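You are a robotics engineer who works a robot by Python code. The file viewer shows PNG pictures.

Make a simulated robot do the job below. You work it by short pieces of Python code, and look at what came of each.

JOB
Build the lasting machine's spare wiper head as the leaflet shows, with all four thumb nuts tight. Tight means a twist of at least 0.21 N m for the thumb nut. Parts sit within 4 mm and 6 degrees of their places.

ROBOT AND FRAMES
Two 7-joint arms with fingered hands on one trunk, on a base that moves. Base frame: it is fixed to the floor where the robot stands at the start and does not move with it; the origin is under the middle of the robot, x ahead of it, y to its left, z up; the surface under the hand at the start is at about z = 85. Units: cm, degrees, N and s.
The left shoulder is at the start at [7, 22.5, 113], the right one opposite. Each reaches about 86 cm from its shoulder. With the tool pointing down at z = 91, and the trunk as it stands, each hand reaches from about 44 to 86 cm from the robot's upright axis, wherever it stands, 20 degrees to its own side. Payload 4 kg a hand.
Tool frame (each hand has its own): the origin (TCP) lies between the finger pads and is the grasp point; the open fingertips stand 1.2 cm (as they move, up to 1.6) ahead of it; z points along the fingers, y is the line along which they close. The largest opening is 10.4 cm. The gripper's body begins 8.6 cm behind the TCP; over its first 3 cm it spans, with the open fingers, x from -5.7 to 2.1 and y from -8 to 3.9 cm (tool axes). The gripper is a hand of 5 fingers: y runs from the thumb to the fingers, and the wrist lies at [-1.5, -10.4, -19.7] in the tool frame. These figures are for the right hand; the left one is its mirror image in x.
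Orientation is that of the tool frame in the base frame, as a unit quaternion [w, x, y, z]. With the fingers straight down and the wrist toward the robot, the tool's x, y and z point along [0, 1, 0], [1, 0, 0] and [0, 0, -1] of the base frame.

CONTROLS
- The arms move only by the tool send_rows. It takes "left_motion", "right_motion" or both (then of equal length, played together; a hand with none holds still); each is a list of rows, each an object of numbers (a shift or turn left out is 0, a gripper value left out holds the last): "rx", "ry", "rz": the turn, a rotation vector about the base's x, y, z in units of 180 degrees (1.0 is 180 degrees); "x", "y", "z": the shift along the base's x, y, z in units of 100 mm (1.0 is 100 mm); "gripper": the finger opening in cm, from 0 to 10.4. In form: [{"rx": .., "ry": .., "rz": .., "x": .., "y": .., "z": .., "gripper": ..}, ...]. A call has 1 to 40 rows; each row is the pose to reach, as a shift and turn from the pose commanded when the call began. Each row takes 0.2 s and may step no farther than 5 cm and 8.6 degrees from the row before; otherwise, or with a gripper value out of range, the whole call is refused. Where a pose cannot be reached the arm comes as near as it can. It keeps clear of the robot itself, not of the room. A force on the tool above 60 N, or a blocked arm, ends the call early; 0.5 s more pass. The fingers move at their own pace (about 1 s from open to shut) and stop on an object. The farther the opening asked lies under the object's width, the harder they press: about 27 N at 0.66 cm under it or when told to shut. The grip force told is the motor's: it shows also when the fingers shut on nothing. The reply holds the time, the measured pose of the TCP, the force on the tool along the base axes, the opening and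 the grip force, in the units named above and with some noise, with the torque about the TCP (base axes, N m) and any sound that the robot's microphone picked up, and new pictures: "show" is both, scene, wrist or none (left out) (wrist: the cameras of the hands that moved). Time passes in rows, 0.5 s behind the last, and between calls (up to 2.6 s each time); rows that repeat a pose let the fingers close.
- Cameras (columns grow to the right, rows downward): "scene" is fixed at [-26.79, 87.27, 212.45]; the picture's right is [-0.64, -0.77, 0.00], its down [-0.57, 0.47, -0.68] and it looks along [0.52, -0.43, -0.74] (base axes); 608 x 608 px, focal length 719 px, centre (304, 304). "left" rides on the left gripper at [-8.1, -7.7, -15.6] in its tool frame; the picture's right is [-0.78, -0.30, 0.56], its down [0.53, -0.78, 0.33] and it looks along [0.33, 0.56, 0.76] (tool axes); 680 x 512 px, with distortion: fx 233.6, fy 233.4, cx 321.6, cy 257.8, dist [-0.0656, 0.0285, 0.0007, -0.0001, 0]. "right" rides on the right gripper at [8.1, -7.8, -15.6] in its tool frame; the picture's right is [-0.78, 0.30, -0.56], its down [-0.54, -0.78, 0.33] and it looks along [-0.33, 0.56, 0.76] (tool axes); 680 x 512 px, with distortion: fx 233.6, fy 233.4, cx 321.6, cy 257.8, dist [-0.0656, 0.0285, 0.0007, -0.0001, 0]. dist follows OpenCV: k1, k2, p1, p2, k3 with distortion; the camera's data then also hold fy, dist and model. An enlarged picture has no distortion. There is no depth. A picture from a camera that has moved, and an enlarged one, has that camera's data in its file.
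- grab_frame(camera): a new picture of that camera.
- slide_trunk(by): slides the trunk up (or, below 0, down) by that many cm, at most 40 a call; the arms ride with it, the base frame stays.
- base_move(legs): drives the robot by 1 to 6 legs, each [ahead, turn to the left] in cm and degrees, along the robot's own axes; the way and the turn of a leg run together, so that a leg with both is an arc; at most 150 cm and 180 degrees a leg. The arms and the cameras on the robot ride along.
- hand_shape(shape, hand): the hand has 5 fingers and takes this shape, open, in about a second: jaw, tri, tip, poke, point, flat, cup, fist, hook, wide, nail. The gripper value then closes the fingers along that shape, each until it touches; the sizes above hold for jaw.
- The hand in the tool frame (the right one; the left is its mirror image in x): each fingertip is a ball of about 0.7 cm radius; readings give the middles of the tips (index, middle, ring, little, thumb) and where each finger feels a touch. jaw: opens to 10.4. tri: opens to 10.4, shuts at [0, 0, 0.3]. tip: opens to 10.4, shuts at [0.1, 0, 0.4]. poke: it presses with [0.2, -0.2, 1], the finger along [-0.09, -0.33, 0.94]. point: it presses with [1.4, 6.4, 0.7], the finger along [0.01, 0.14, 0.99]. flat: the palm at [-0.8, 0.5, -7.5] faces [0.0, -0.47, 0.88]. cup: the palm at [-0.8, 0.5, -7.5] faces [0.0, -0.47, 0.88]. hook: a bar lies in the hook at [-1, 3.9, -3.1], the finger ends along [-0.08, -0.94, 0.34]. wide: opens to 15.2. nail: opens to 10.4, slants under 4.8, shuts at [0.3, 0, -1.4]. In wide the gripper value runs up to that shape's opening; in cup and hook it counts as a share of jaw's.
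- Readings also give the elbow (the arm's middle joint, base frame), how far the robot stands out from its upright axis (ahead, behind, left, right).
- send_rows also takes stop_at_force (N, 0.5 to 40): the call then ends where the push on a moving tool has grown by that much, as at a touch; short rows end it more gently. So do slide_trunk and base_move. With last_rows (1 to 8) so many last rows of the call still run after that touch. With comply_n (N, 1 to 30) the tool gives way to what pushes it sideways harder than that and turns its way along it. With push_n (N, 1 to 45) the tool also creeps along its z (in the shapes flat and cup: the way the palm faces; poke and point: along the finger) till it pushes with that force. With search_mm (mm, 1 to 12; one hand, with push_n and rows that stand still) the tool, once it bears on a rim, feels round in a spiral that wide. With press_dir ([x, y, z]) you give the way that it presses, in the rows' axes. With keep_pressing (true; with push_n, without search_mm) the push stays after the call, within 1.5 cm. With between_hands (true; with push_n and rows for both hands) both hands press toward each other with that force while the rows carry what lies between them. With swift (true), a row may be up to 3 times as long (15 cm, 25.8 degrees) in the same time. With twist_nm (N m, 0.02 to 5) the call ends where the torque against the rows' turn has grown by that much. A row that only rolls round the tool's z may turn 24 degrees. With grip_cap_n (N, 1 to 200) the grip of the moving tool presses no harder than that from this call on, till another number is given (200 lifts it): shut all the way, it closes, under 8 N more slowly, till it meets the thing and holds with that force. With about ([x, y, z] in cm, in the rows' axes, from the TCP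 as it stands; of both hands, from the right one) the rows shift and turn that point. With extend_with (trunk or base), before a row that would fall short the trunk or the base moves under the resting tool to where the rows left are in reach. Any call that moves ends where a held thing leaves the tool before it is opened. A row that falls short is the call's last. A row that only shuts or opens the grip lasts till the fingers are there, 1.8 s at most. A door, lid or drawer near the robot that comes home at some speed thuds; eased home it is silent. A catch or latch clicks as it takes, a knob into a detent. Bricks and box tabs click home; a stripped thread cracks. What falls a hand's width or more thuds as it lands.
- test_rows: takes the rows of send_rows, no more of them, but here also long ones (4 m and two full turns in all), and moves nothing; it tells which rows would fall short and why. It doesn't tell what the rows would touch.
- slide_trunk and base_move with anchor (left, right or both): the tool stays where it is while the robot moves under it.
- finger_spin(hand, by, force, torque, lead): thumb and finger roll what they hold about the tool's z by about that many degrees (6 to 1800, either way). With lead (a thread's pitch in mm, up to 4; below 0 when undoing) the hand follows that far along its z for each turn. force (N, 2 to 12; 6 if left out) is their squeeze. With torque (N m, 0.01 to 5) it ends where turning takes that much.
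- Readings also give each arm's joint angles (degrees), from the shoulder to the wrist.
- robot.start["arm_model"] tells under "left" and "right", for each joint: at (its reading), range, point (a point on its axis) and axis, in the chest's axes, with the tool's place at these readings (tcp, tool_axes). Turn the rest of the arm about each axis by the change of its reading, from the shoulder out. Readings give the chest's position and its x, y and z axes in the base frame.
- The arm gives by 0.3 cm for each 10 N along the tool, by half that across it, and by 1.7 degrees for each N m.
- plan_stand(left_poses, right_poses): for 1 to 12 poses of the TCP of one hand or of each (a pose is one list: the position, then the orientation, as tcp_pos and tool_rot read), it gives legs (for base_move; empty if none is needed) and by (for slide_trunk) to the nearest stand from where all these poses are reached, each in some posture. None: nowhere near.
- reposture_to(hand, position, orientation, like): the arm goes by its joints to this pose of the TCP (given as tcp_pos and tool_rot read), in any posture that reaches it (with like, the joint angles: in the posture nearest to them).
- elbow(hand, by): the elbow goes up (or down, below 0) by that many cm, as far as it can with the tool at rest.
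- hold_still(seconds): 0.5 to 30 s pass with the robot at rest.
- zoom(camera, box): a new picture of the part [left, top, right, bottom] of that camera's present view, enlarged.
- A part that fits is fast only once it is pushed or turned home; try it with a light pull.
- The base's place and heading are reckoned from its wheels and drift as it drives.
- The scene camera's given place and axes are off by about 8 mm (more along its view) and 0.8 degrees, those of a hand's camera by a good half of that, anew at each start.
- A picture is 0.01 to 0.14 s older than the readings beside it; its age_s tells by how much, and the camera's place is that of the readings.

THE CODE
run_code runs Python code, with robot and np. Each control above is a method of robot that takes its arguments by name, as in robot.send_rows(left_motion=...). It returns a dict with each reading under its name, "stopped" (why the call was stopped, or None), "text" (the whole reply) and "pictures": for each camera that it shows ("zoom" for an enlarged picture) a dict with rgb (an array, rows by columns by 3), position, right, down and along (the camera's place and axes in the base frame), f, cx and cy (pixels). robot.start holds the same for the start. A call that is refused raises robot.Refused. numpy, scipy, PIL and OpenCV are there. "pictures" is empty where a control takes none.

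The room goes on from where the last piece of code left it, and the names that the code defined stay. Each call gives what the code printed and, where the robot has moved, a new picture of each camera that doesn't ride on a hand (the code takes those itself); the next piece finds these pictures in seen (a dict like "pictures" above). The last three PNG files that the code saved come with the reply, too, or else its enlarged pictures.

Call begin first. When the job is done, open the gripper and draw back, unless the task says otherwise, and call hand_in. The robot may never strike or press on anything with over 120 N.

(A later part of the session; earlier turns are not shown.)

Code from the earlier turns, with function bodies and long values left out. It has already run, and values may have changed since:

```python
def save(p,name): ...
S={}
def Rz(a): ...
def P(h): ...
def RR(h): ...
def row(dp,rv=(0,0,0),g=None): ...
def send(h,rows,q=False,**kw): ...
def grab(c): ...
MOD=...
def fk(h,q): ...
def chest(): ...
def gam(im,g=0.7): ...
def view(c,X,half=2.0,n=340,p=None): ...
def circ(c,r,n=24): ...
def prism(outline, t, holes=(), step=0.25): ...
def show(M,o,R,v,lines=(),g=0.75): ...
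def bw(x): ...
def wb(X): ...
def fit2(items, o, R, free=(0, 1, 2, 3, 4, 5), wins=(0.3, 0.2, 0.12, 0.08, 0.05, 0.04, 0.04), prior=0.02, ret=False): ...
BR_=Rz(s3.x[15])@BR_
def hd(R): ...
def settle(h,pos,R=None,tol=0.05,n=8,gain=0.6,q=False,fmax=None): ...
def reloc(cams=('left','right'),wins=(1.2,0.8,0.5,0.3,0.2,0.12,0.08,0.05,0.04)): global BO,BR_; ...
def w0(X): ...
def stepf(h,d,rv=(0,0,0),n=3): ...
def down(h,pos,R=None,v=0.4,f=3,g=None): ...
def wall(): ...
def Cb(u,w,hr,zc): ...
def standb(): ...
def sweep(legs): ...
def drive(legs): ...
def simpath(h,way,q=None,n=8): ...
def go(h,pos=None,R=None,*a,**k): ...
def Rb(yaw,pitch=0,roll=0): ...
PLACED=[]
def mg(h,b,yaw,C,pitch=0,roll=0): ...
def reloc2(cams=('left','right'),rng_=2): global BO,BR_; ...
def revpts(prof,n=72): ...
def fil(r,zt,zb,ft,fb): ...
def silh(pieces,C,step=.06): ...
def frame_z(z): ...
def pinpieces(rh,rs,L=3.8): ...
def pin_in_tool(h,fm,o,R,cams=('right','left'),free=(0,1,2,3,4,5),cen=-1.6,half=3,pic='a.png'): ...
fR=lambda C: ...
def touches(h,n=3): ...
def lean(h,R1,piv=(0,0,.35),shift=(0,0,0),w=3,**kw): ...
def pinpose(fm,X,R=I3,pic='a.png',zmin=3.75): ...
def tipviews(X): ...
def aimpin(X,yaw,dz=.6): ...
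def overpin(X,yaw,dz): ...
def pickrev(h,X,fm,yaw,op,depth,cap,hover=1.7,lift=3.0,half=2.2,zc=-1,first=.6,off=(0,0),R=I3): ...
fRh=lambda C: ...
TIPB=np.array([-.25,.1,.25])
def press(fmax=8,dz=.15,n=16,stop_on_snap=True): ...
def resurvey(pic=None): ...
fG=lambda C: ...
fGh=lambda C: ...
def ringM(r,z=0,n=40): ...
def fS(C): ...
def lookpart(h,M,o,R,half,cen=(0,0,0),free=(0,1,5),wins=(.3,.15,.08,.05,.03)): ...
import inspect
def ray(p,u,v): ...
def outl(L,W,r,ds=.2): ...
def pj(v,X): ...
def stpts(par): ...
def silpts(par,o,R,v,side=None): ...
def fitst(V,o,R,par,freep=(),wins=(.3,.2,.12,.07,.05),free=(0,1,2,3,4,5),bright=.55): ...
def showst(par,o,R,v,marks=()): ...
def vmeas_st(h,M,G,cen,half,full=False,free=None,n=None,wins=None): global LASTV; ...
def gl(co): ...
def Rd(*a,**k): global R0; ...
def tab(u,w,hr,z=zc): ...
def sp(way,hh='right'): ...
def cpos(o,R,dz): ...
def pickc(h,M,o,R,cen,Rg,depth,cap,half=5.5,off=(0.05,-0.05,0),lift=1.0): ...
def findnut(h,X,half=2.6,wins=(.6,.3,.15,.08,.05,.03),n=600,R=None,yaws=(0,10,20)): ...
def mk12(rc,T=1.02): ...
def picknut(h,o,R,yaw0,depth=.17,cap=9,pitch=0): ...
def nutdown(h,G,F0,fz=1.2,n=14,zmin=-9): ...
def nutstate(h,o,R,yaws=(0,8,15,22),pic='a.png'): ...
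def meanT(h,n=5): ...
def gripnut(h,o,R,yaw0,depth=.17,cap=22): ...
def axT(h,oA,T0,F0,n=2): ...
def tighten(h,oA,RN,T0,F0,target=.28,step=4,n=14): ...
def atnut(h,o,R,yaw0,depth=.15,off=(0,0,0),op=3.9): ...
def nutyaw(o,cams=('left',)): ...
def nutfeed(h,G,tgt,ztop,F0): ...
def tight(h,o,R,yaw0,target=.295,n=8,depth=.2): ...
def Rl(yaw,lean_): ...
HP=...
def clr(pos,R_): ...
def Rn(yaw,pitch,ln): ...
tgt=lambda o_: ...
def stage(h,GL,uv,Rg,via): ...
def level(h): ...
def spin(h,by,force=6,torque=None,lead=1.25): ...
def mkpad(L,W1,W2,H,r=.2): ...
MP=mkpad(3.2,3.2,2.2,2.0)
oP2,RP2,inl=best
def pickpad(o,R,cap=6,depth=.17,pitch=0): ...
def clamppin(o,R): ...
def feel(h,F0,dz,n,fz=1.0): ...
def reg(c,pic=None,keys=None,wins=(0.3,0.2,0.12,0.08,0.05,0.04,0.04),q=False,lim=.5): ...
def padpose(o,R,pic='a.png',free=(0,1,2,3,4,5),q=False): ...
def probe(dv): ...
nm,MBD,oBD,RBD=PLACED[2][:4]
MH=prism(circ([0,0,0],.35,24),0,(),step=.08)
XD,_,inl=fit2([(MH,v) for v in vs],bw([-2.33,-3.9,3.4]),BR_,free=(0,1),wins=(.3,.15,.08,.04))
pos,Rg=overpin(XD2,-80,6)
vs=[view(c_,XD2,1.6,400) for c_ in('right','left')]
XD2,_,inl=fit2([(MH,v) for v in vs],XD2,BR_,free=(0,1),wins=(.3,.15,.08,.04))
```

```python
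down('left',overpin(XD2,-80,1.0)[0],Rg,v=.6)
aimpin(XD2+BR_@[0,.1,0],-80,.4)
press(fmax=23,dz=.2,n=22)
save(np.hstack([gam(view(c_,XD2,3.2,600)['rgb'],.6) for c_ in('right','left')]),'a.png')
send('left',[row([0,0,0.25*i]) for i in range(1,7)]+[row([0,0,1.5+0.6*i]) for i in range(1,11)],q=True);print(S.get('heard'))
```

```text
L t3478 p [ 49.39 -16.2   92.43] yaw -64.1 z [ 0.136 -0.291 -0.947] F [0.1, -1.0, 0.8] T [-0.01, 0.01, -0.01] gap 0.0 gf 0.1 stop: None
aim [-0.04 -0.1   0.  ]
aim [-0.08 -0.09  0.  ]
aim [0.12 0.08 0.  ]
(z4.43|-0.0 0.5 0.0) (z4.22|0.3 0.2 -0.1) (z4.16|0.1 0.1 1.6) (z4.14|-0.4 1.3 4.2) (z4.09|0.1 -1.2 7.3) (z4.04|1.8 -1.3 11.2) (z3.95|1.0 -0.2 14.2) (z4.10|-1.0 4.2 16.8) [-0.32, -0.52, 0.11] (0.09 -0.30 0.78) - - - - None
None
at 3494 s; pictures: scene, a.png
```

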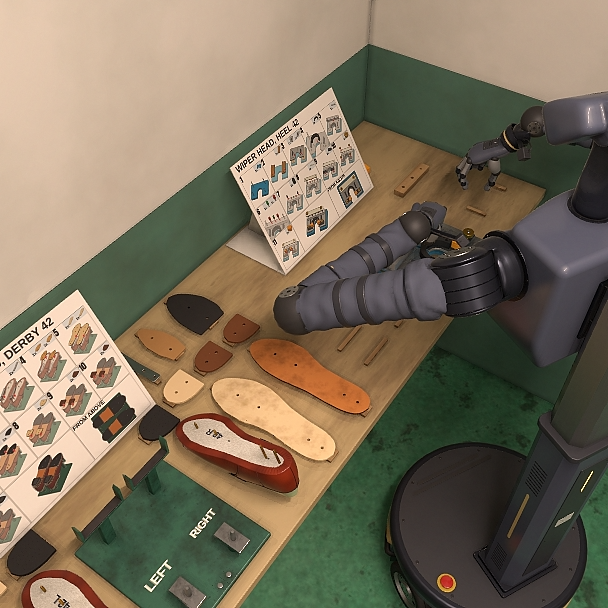

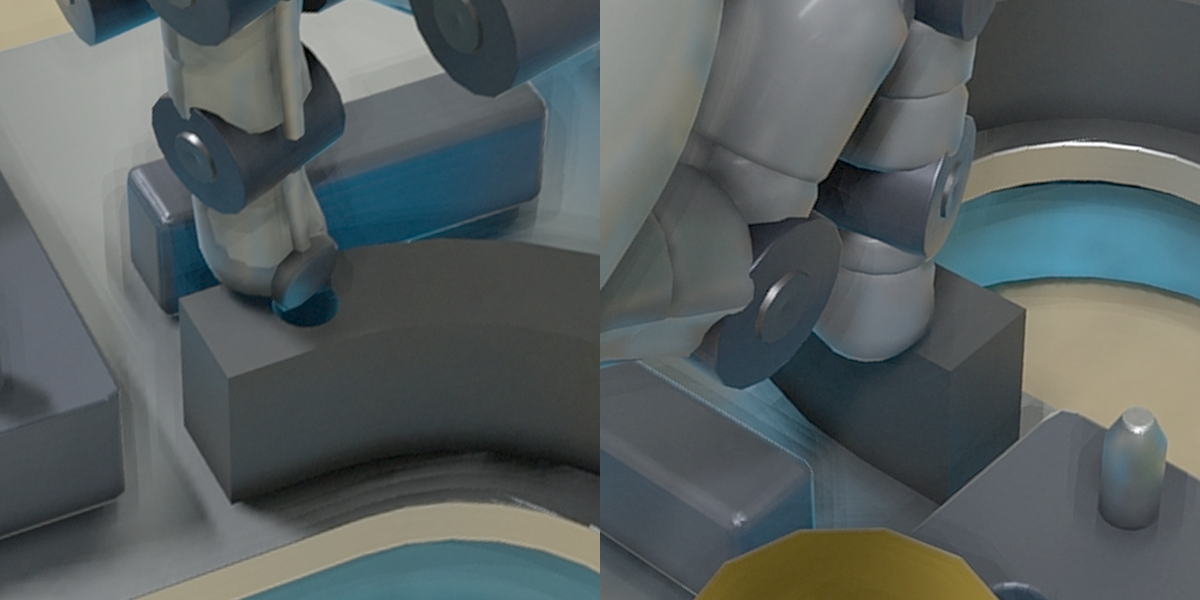

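```python
def overpin(X,yaw,dz,pt=None):
    Rg=Rb(yaw,PT if pt is None else pt,0);return X+[0,0,dz+.7]-Rg@TIPB,Rg
PT=26
pos,Rg=overpin(XD2,-80,5)
go('left',pos,Rg,fine=False)
down('left',overpin(XD2,-80,1.1)[0],Rg,v=.6)
aimpin(XD2+BR_@[0,.1,0],-80,.45)
press(fmax=25,dz=.2,n=24)
save(np.hstack([gam(view(c_,XD2,3.2,600)['rgb'],.6) for c_ in('right','left')]),'a.png')
send('left',[row([0,0,0.25*i]) for i in range(1,7)]+[row([0,0,1.5+0.6*i]) for i in range(1,11)],q=True);print(S.get('heard'))
```

```text
L t3495 p [ 49.37 -16.1   96.43] yaw -64.1 z [ 0.188 -0.393 -0.9  ] F [0.4, 0.1, -0.8] T [-0.03, 0.0, 0.01] gap 0.0 gf 0.1 stop: None
L t3498 p [ 49.68 -16.34  92.47] yaw -64.3 z [ 0.191 -0.398 -0.897] F [0.2, 0.8, -0.3] T [0.02, 0.01, 0.0] gap 0.0 gf 0.1 stop: None
aim [-0.21 -0.03  0.  ]
aim [-0.11 -0.03  0.  ]
aim [0.15 0.01 0.  ]
(z4.55|-0.7 -0.2 0.5) (z4.30|-0.6 -0.2 0.2) (z4.16|-0.6 -0.2 0.8) (z4.06|-0.1 0.1 2.7) (z3.93|0.1 -0.4 6.2) (z3.99|-0.0 2.2 8.9) (z4.00|-1.2 2.3 13.5) (z3.96|-0.1 0.9 11.1) (z3.98|0.8 0.7 15.0) (z3.95|1.0 0.0 18.2) (z3.88|0.8 -2.0 20.8) (z3.93|0.6 2.1 24.8) (z3.86|-0.8 1.1 27.2) [-0.17, 0.29, 0.4] (-0.34 0.54 1.12) - - - - None
None
at 3517 s; pictures: scene, a.png
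```

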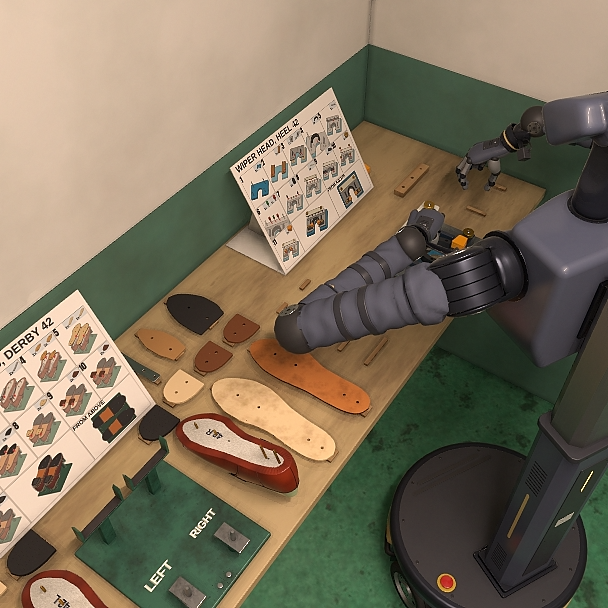

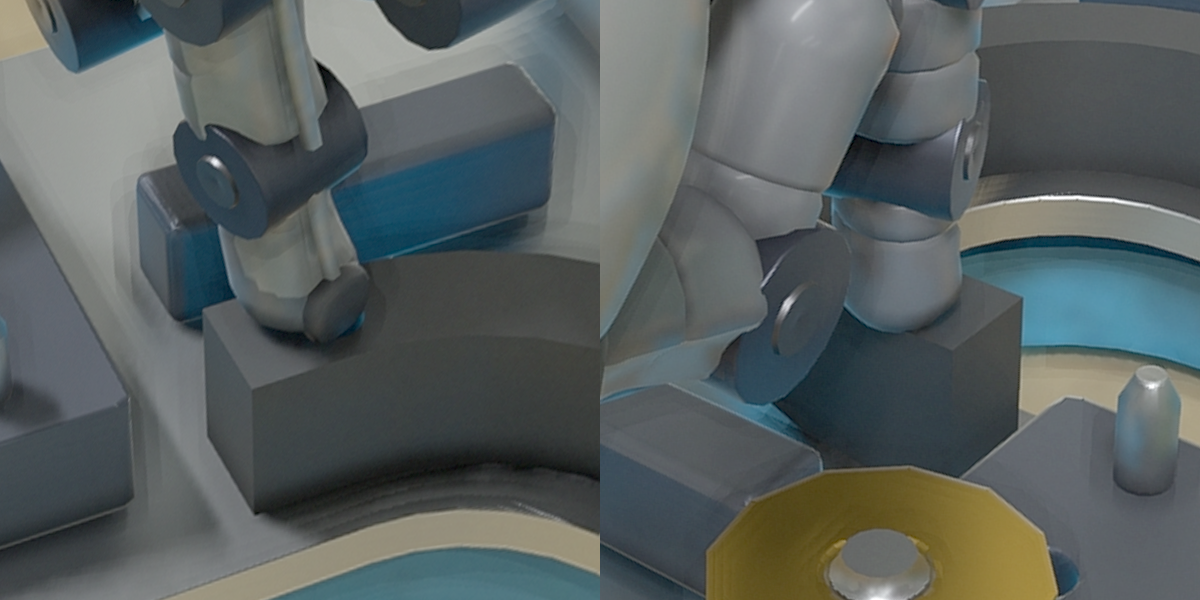

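```python
PT=19
go('left',bw([6,18,16]),Rb(-70),fine=False)
s0=standb();off=Rz(-s0[2])@(wb(chest()[0])-[s0[0],s0[1],0]);zc=chest()[0][2]
def CS(u,w,hr,z=None): o_=Rz(hr)@[off[0],off[1],0];return Cb(u+o_[0],w+o_[1],hr,zc if z is None else z)
print(np.round(MOD['right'][1][:1] if False else 0),wb(chest()[0]+chest()[1]@fk('right',np.array(S['right_joint angles']))[2][1]))
for u,w,hr in ((-39.6,16,-5),(-39.6,16,5),(-39.6,12,-10),(-39.6,12,0),(-39.6,20,5),(-39.6,20,15),(-39.6,24,15),(-39.6,24,25),(-39.6,8,-10)):
    C=CS(u,w,hr);print((u,w,hr),'pad2',[mg('right',[32.95,-21.75,z_],-10,C,pt) for pt,z_ in((0,-.2),(0,3),(6,-.2),(6,3))],'stage',[mg('right',[20,-10,z_],-10,C,6) for z_ in (0,10)],mg('right',[12,-20,0],-10,C,6))
```

```text
L t3519 p [ 53.5   -0.78 103.1 ] yaw -54.3 z [ 0.003 -0.003 -1.   ] F [-0.7, -0.3, 0.1] T [0.0, 0.0, -0.01] gap 0.0 gf 0.1 stop: None
0 [-44.03677207   0.99370729  38.34603654]
(-39.6, 16, -5) pad2 ['36', '41', '45', '50'] stage ['49/14', '41/13'] 37/7
(-39.6, 16, 5) pad2 ['53', '57', '59', '63'] stage ['41/13', '33/11'] 30/7
(-39.6, 12, -10) pad2 ['28', '35', '39', '44'] stage ['51/14', '43/11'] 38/5
(-39.6, 12, 0) pad2 ['50', '54', '56/15', '60/14'] stage ['45/12', '36/10'] 31/4
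(-39.6, 20, 5) pad2 ['47', '52', '54', '58'] stage ['42', '34/14'] 34/10
(-39.6, 20, 15) pad2 ['58', '62', '64', '67'] stage ['36', '27/14'] 30/12
(-39.6, 24, 15) pad2 ['51', '55', '57', '61'] stage ['38', '30'] 35
(-39.6, 24, 25) pad2 ['58', '61', '63', '60'] stage ['34', '26'] 29
(-39.6, 8, -10) pad2 ['33', '38', '39', '42/15'] stage ['47/12', '39/10'] 37/3
at 3519 s; pictures: scene
```

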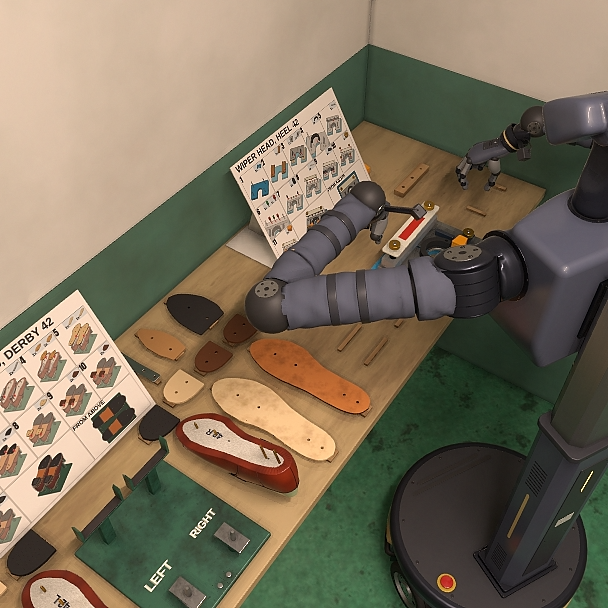

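```python
go('right',bw([-1,-21,15]),Rb(-15),fine=False);print(wall())
print([mg('right',[32.95,-21.75,z_],-10,CS(-39.6,23.9,9),pt) for pt,z_ in((0,-.2),(0,3))])
legs=[[0,float(9-standb()[2])]];sweep(legs);print(wb(S['left_elbow']),wb(S['right_elbow']))
drive(legs)
print(wb(P('right')),wb(P('left')),wall(),hd(RR('right'))-hd(Rb(0)))
```

```text
R t3520 p [ 57.55 -40.29 102.3 ] yaw 0.4 z [-0.001  0.004 -1.   ] F [0.6, 1.0, -0.2] T [0.04, 0.01, -0.02] gap 3.72 gf 0.0 stop: None
(np.float64(13.4), np.float64(24.7))
['45', '50']
end [-39.6  23.9   9. ] wall 13 leaflet 17 (to joint middles) lowest 106.0
[ 3.96758619 59.25464789 32.67855318] [-39.85187202 -31.09615056  30.79855318]
[-39.   24.3  10. ] None
[18.80176071 12.55393841 15.16855318] [-0.10385764 47.41558775 15.83855318] (np.float64(25.1), np.float64(51.5)) 23.19649929990163
at 3523 s; pictures: scene
```

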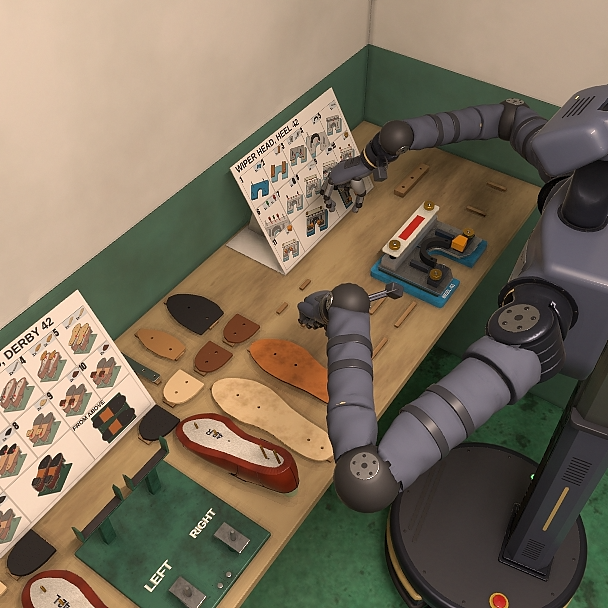

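```python
bP2,tP2=wb(oP2),hd(BR_.T@RP2)
h='right'
go(h,bw([9,-8,15]),Rb(10),fine=False);print(wall());robot.hold_still(seconds=.5)
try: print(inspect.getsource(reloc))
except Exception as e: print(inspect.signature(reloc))
reloc2(('right',))
reg('right','a.png')
```

```text
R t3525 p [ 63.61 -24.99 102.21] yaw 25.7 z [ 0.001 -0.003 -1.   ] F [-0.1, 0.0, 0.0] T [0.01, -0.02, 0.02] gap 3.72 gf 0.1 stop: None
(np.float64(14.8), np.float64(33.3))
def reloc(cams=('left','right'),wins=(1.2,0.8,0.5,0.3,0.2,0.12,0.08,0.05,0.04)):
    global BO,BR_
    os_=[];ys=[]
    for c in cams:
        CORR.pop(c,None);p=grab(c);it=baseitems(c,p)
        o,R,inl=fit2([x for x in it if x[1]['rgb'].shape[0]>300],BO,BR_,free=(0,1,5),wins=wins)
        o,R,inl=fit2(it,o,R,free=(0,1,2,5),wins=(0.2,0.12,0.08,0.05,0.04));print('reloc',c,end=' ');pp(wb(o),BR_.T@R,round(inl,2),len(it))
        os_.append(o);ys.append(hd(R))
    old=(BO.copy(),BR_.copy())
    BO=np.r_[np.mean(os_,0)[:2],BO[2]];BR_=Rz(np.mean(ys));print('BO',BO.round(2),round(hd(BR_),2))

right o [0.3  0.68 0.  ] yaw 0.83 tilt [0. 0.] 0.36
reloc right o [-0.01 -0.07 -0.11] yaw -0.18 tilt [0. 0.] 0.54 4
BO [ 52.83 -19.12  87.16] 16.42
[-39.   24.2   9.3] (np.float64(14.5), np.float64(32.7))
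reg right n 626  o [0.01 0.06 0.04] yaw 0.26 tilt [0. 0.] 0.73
at 3525 s; pictures: scene, a.png
```

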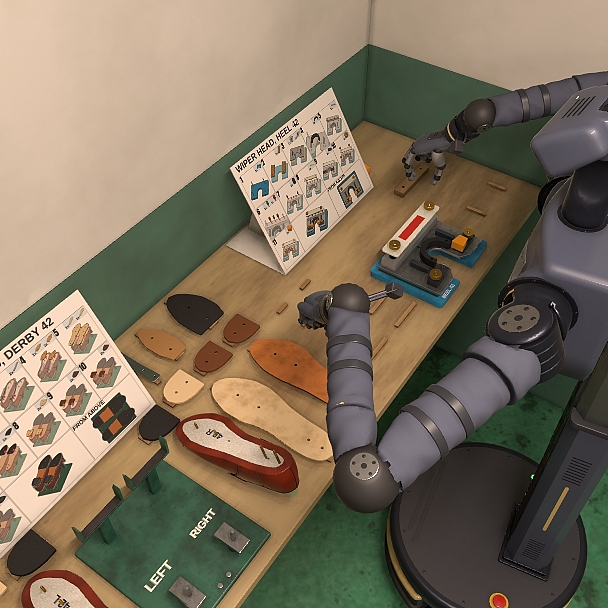

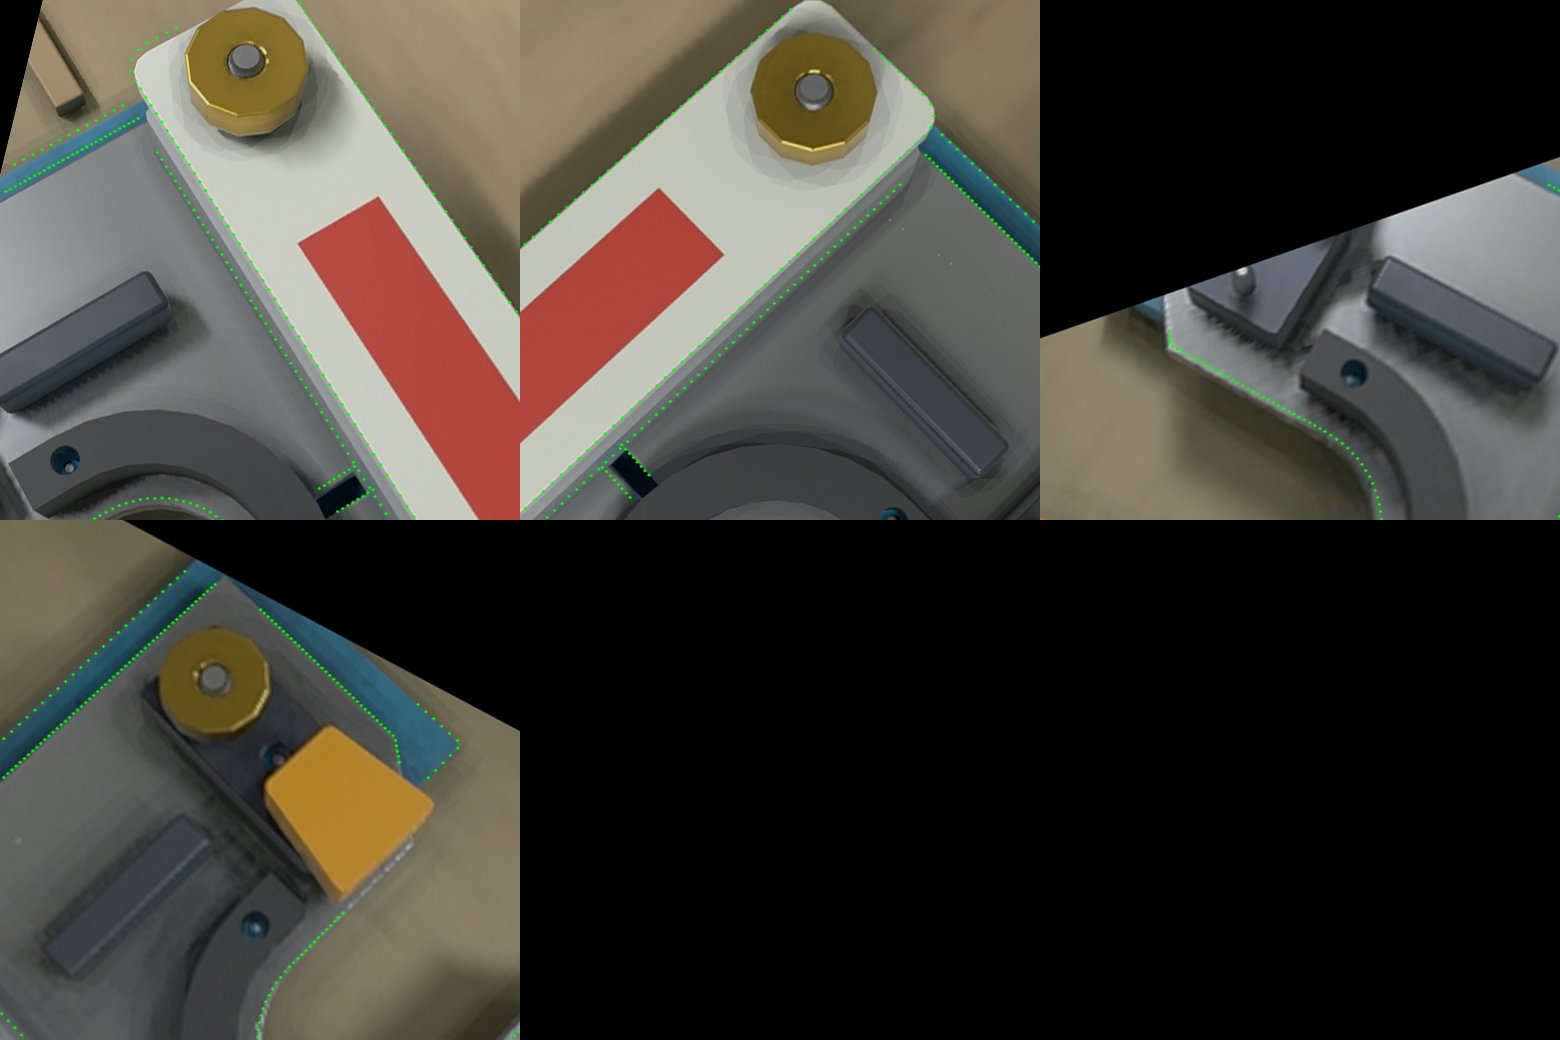

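```python
oP2,RP2=bw(bP2),BR_@Rz(tP2)
def clrR(pos,R_):
    Q=np.array([wb(pos+R_@(p_*[-1,1,1])) for p_ in HP]);dn=((26.2+.54*(Q[:,2]+2))-Q[:,0])*.88;dw=np.maximum(-17.4-Q[:,1],0)
    d=np.hypot(dn,dw);return 'leaflet %.1f (pt %d)'%(d.min(),d.argmin())
for pt,ln in((0,0),(5,0),(0,5),(0,-5),(5,5)):
    R_=Rn(-10,pt,ln);print(pt,ln,(BR_.T@R_[:,2]).round(2),[clrR(oP2+[0,0,z_],R_) for z_ in(-.2,2,4)])
go(h,bw([20,-20,9]),Rb(-10),g=4.1,fine=False);print(wall())
go(h,bw([29,-24.5,4.5]),Rb(-10),fine=False);print(wall());robot.hold_still(seconds=.5)
oP2,RP2,v=lookpart(h,MP,oP2,RP2,3.4,wins=(.8,.5,.3,.15,.08,.05,.03))
v2=view(h,oP2+[0,0,3],14,760)
save(np.hstack([gam(v2['rgb']),show(MP,oP2,RP2,v)]),'a.png')
```

```text
0 0 [ 0.  0. -1.] ['leaflet 2.3 (pt 6)', 'leaflet 2.3 (pt 6)', 'leaflet 2.7 (pt 6)']
5 0 [ 0.09 -0.02 -1.  ] ['leaflet 2.1 (pt 6)', 'leaflet 2.5 (pt 6)', 'leaflet 2.5 (pt 5)']
0 5 [ 0.02  0.09 -1.  ] ['leaflet 3.4 (pt 6)', 'leaflet 3.5 (pt 6)', 'leaflet 3.8 (pt 6)']
0 -5 [-0.02 -0.09 -1.  ] ['leaflet 1.4 (pt 6)', 'leaflet 1.2 (pt 6)', 'leaflet 1.6 (pt 6)']
5 5 [ 0.1   0.07 -0.99] ['leaflet 3.3 (pt 6)', 'leaflet 3.6 (pt 5)', 'leaflet 3.5 (pt 5)']
R t3528 p [ 77.47 -32.64  96.17] yaw 6.6 z [ 0.003  0.    -1.   ] F [0.6, 0.3, 1.1] T [-0.01, -0.02, 0.01] gap 3.94 gf 0.0 stop: None
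(np.float64(16.0), np.float64(24.9))
R t3530 p [ 87.8 -34.6  91.5] yaw 6.3 z [ 0.  0. -1.] F [0.4, -0.3, -0.6] T [0.01, 0.0, 0.02] gap 3.94 gf 0.0 stop: None
(np.float64(20.1), np.float64(20.1))
o [ 32.91 -21.72   0.04] yaw 161.68 tilt [0. 0.] 0.79 in tool [3.62 3.16 4.3 ]
at 3530 s; pictures: scene, a.png
```

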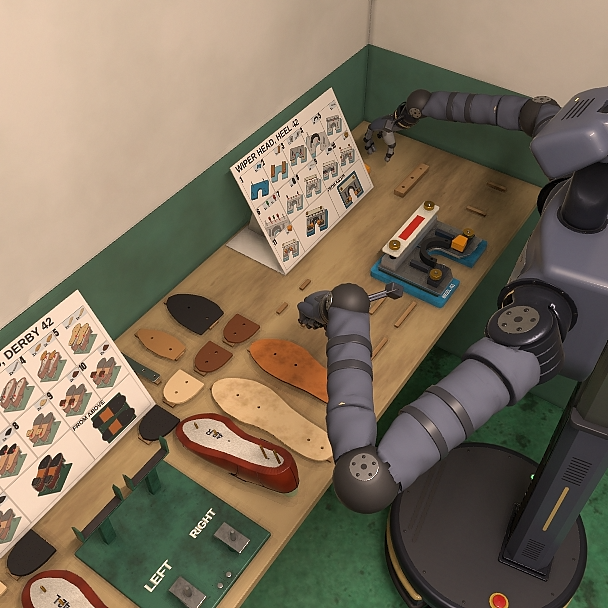

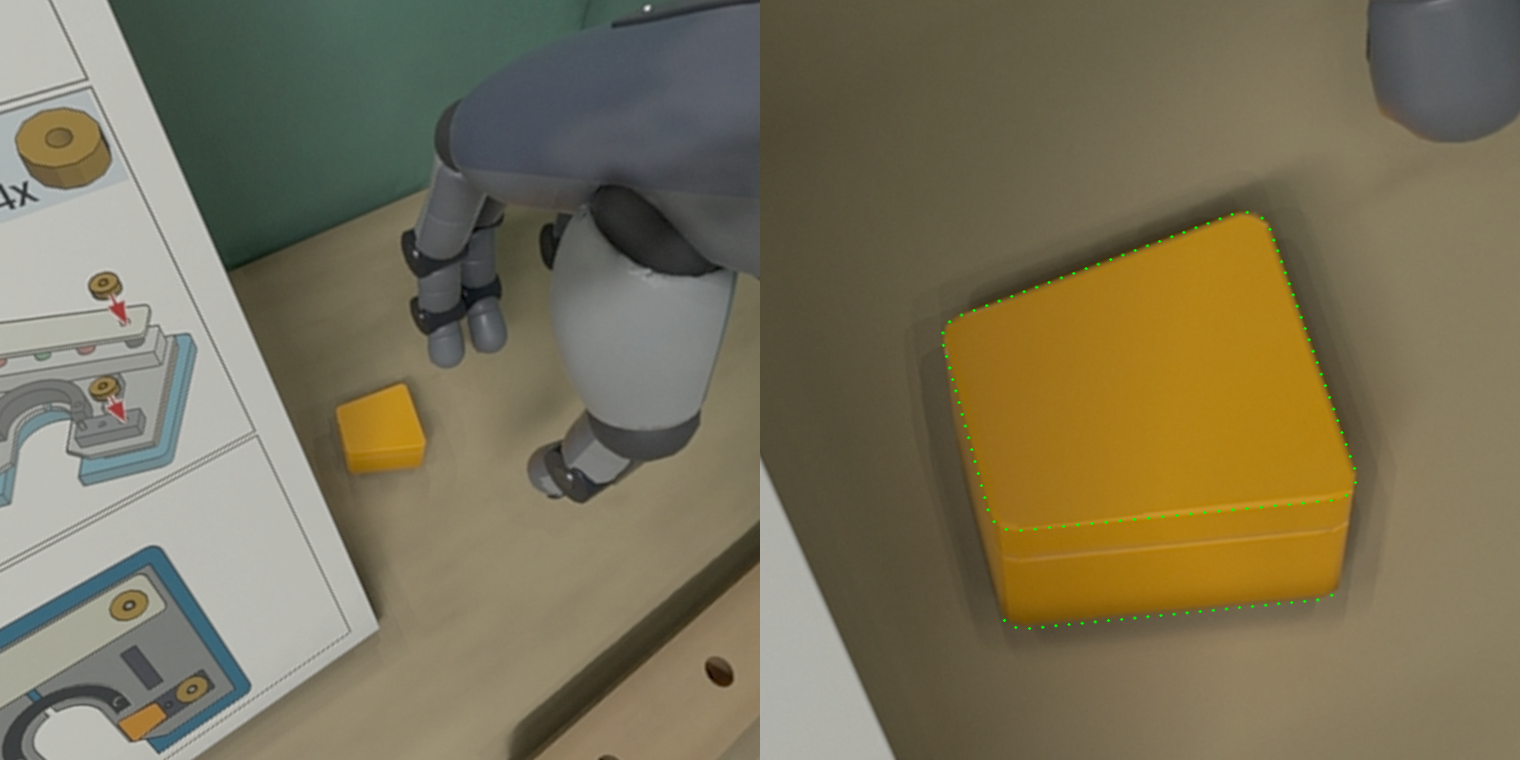

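```python
import inspect
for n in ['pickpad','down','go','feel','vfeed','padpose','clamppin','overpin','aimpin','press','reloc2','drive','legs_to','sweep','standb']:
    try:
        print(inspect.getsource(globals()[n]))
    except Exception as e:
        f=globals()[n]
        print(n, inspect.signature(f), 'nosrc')
print(h, wb(P(h)), wb(P('left')), wb(oP2))
```

```text
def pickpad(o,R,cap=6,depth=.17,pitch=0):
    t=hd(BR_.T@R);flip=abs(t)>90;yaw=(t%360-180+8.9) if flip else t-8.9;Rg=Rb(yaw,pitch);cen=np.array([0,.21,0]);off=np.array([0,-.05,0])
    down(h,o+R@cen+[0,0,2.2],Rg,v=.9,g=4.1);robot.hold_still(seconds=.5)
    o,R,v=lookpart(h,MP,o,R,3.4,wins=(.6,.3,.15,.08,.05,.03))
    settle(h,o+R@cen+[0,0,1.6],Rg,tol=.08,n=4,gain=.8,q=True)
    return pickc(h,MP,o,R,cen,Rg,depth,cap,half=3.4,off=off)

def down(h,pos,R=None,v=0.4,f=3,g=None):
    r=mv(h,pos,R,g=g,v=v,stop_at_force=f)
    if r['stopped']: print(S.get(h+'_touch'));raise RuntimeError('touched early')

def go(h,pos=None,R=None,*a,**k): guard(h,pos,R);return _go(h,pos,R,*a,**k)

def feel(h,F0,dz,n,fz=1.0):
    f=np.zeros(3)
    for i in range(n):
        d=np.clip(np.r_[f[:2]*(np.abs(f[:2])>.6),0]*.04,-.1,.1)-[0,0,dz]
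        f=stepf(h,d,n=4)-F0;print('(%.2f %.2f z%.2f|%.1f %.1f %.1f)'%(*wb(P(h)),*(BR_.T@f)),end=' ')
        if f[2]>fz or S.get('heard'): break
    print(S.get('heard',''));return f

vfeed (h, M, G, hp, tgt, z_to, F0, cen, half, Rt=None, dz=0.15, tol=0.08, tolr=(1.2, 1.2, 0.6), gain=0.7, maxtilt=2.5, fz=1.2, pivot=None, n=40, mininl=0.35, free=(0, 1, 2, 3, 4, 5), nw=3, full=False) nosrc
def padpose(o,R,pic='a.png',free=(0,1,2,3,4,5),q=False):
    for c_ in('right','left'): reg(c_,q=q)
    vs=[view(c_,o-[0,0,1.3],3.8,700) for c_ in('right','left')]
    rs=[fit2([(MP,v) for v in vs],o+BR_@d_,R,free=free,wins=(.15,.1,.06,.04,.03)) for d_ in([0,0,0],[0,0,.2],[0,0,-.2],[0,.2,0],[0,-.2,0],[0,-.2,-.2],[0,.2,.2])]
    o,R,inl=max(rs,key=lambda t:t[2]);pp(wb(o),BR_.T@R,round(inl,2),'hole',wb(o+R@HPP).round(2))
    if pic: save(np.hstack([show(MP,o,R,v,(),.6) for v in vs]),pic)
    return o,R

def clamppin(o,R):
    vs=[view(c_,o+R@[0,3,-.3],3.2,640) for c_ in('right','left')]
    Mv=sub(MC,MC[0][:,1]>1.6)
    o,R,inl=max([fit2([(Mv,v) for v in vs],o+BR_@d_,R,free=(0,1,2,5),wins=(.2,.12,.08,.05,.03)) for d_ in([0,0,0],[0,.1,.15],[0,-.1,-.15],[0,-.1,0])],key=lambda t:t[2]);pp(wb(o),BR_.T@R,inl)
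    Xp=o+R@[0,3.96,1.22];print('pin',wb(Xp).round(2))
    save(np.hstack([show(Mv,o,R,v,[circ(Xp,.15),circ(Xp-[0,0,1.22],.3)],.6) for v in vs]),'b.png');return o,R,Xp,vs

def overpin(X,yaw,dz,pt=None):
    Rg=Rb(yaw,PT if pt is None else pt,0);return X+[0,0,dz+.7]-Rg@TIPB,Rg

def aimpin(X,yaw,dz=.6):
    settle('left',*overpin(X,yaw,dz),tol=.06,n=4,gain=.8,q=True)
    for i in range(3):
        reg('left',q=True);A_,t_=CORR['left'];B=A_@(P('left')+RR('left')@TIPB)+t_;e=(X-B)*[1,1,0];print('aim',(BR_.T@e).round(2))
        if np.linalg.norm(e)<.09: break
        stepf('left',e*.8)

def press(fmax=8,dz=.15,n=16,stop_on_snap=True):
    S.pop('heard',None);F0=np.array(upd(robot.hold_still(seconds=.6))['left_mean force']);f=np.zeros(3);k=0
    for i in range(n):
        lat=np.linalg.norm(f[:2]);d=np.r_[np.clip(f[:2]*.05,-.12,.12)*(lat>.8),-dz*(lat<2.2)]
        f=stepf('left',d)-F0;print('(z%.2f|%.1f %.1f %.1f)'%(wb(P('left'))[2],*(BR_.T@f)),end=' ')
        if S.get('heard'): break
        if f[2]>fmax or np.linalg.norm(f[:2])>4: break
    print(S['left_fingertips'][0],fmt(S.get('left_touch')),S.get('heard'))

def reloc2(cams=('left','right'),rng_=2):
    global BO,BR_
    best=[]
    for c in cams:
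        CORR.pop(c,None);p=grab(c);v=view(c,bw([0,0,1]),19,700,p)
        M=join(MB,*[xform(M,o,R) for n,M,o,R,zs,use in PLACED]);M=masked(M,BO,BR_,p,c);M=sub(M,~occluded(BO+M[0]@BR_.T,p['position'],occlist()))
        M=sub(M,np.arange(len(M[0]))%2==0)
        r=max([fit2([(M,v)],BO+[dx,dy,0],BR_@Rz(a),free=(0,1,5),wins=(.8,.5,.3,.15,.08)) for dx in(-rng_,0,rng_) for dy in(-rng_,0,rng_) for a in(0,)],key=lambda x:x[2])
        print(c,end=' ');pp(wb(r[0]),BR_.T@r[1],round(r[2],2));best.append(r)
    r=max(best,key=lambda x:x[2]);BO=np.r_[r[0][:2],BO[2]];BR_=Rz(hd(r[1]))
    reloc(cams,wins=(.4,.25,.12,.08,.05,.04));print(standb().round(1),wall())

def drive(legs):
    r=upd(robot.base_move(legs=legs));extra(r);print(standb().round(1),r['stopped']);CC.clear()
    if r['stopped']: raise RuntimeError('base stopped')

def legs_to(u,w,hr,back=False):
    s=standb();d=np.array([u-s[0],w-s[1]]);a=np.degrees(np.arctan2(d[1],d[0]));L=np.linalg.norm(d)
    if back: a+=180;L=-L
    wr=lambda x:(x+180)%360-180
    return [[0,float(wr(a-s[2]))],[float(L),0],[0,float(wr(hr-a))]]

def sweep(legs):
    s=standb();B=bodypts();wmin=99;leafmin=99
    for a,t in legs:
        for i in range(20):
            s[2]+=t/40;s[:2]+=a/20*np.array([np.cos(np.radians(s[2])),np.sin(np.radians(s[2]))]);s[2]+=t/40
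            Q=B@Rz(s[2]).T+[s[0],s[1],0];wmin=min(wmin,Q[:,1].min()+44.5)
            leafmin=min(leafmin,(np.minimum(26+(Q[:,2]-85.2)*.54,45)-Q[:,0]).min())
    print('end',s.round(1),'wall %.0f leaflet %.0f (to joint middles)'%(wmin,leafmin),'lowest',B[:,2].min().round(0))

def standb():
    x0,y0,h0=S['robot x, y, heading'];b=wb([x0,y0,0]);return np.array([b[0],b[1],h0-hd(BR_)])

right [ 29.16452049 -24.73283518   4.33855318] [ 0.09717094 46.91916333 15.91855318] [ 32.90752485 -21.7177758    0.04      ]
at 3530 s; pictures: none, as the robot has not moved
```

```python
p=grab('right');save(gam(p['rgb']),'a.png')
print(BR_.T@RR(h))
```

```text
[[ 0.17536543  0.98450341  0.        ]
 [ 0.98450341 -0.17536543  0.        ]
 [ 0.          0.         -1.        ]]
at 3530 s; pictures: a.png
```

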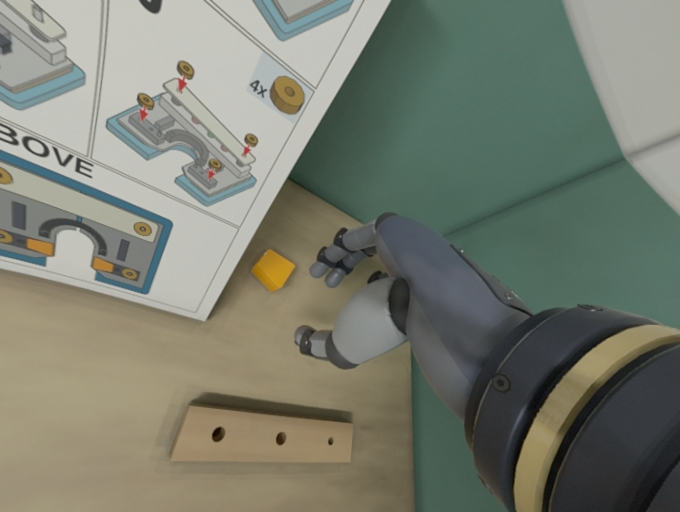

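```python
t=hd(BR_.T@RP2);yaw=(t%360-180+8.9);print(t,yaw)
Rg=Rb(yaw,0)
tg=oP2+RP2@np.array([0,.21,0])
for s in np.linspace(0,1,5):
    pos=P(h)*(1-s)+s*(tg+[0,0,2.2]);print(wb(pos).round(1),clrR(pos,Rg))
print(clrR(tg,Rg))
print(simpath(h,[(tg+[0,0,2.2],Rg),(tg,Rg)]))
down(h,tg+[0,0,2.4]+BR_@[-1,-1,0],Rg,v=.7,g=4.1)
robot.hold_still(seconds=.5)
p=grab('right');save(gam(p['rgb']),'b.png')
oP2,RP2,v=lookpart(h,MP,oP2,RP2,3.4,wins=(.6,.3,.15,.08,.05,.03));save(show(MP,oP2,RP2,v,g=.6),'a.png')
```

```text
161.67728921042175 -9.422710789578252
[ 29.2 -24.7   4.3] leaflet 5.7 (pt 4)
[ 30.1 -24.    3.8] leaflet 4.9 (pt 4)
[ 31.  -23.3   3.3] leaflet 4.2 (pt 5)
[ 31.9 -22.6   2.8] leaflet 3.6 (pt 6)
[ 32.8 -21.9   2.2] leaflet 2.5 (pt 6)
leaflet 2.4 (pt 6)
[(np.float64(20.3), np.float64(0.0), 51, 117, array([ 61.,  58., -70.,  53.,  70., -41.,  18.])), (np.float64(22.6), np.float64(0.0), 48, 116, array([ 59.,  56., -70.,  50.,  71., -38.,  16.]))]
R t3533 p [ 89.85 -32.06  89.57] yaw 6.7 z [-0.006 -0.    -1.   ] F [0.0, -0.7, 0.6] T [-0.01, 0.03, 0.02] gap 3.94 gf 0.0 stop: None
o [ 32.98 -21.77   0.04] yaw 161.47 tilt [0. 0.] 0.95 in tool [1.28 0.95 2.36]
at 3533 s; pictures: scene, b.png, a.png
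```

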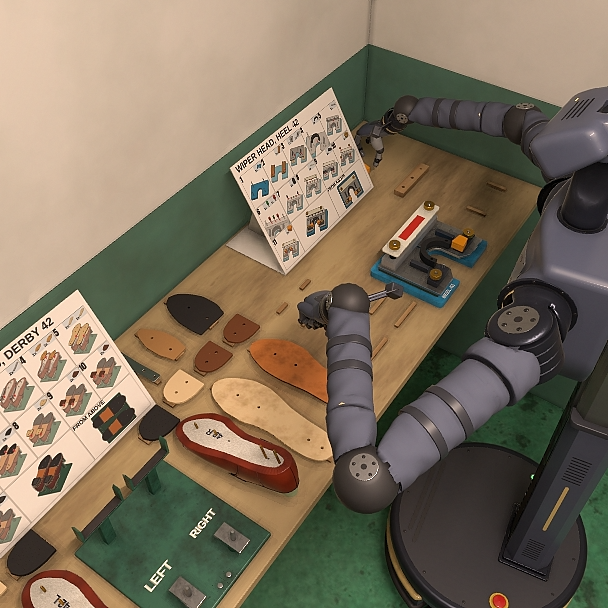

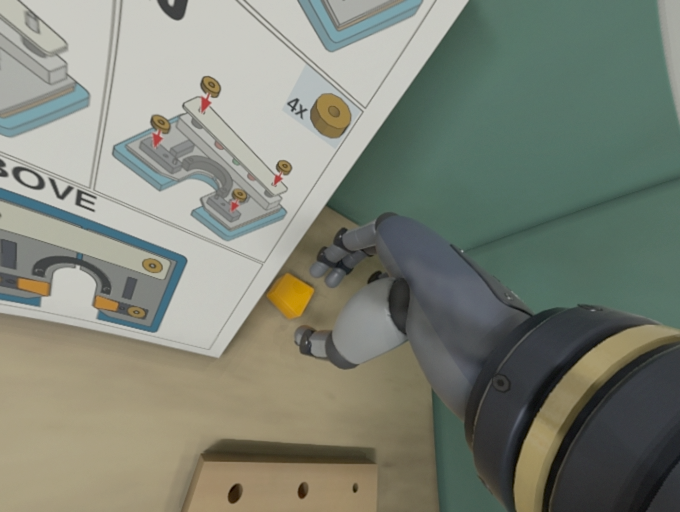

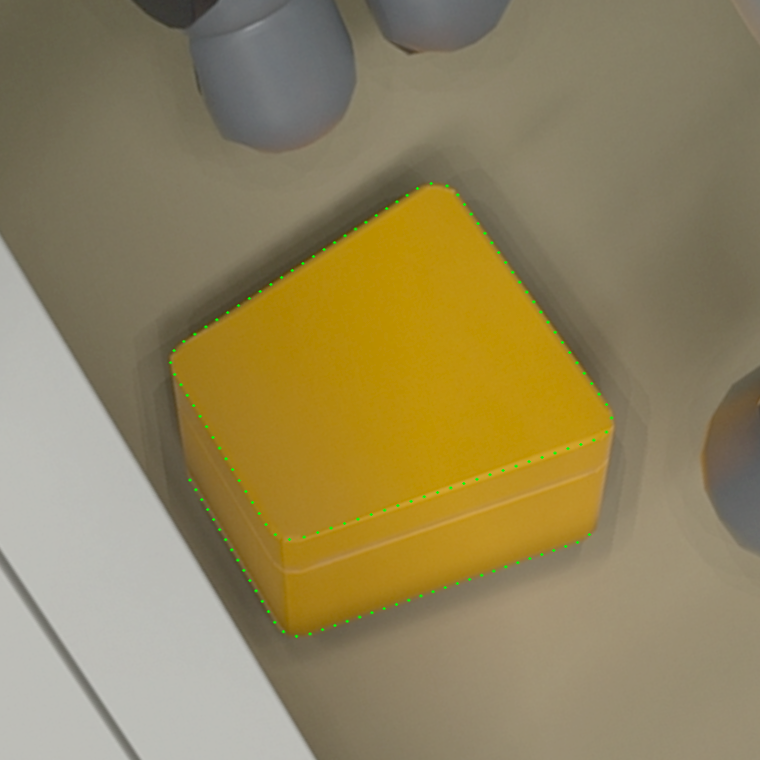

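```python
t=hd(BR_.T@RP2);yaw=(t%360-180+8.9);Rg=Rb(yaw,0);tg=oP2+RP2@np.array([0,.21,0])
down(h,tg+[0,0,1.8],Rg,v=.4)
settle(h,tg+[0,0,1.6],Rg,tol=.08,n=4,gain=.8,q=True);robot.hold_still(seconds=.5)
p=grab('right');save(gam(p['rgb']),'b.png')
o_,R_,v=lookpart(h,MP,oP2,RP2,3.4,wins=(.2,.12,.08,.05,.03));save(show(MP,o_,R_,v,g=.6),'a.png')
```

```text
R t3534 p [ 90.57 -30.93  89.11] yaw 7.1 z [ 0.004  0.002 -1.   ] F [0.4, -0.2, -0.8] T [0.03, 0.0, -0.01] gap 3.94 gf 0.1 stop: None
o [ 33.   -21.77   0.04] yaw 161.30 tilt [0. 0.] 0.64 in tool [0.24 0.04 1.64]
at 3536 s; pictures: scene, b.png, a.png
```

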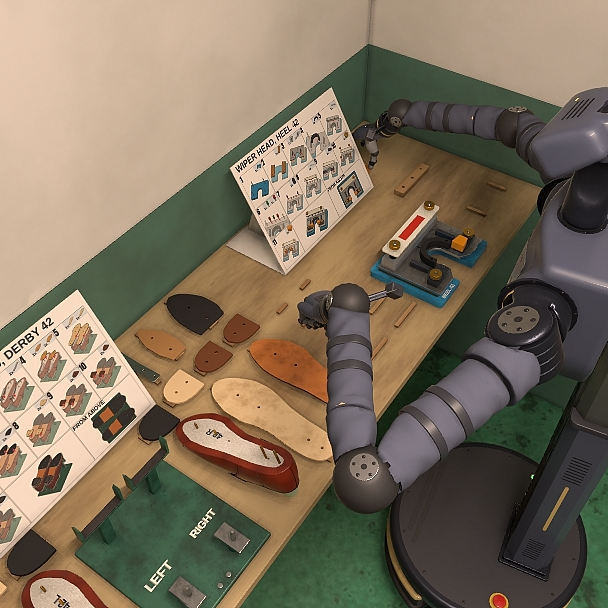

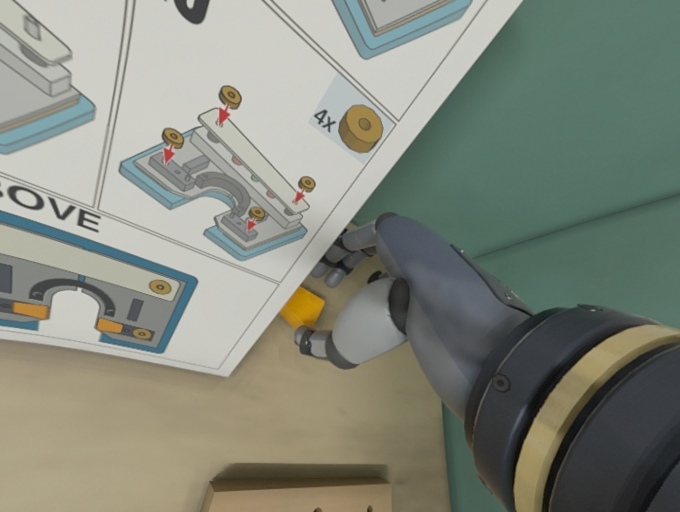

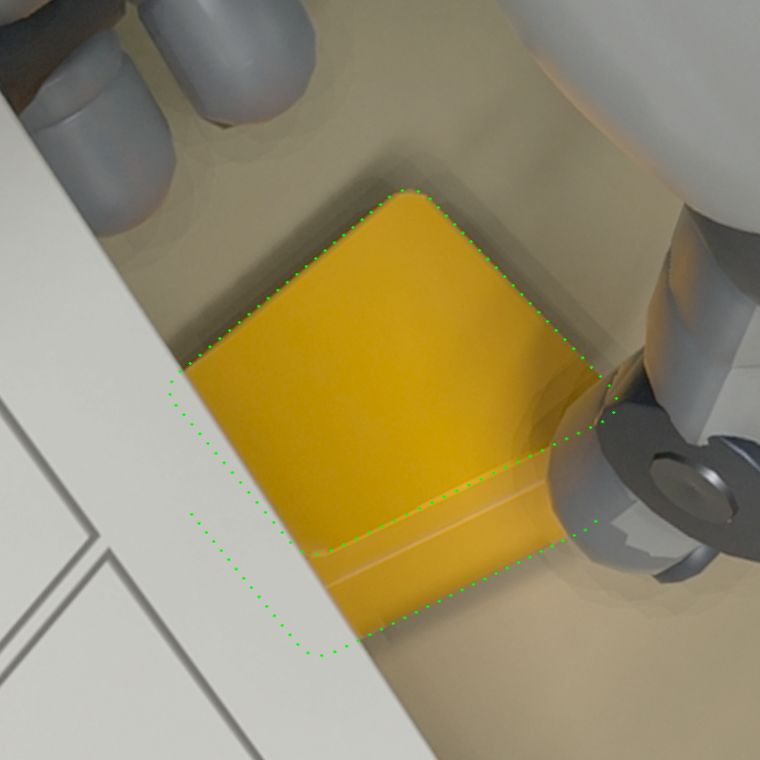

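```python
oP2,RP2=o_,R_
cen=np.array([0,.21,0]);off=np.array([0,-.05,0])
tgp=lambda: oP2+RP2@cen-[0,0,.17]-Rg@off
down(h,tgp(),Rg,v=.3,f=2.5)
settle(h,tgp(),Rg,tol=.06,n=3,gain=.7,q=False)
o_,R_,v=lookpart(h,MP,oP2,RP2,3.4,wins=(.15,.08,.05,.03));save(show(MP,o_,R_,v,g=.6),'a.png');print(S.get('right_touch'))
```

```text
R t3538 p [ 90.52 -30.84  87.02] yaw 6.9 z [-0.001 -0.004 -1.   ] F [-0.3, 0.7, 0.6] T [0.02, 0.03, 0.0] gap 3.94 gf 0.1 stop: None
settled 2 [ 0.04  0.03 -0.04] | R t3539 p [ 90.72 -30.85  86.99] yaw 6.9 z [-0.001 -0.004 -1.   ] F [0.7, 0.4, -0.2] T [0.03, -0.01, 0.01] gap 3.94 gf 0.0 stop: None
o [ 32.92 -21.66   0.04] yaw 161.35 tilt [0. 0.] 0.65 in tool [ 0.28 -0.15 -0.21]
None
at 3539 s; pictures: scene, a.png
```

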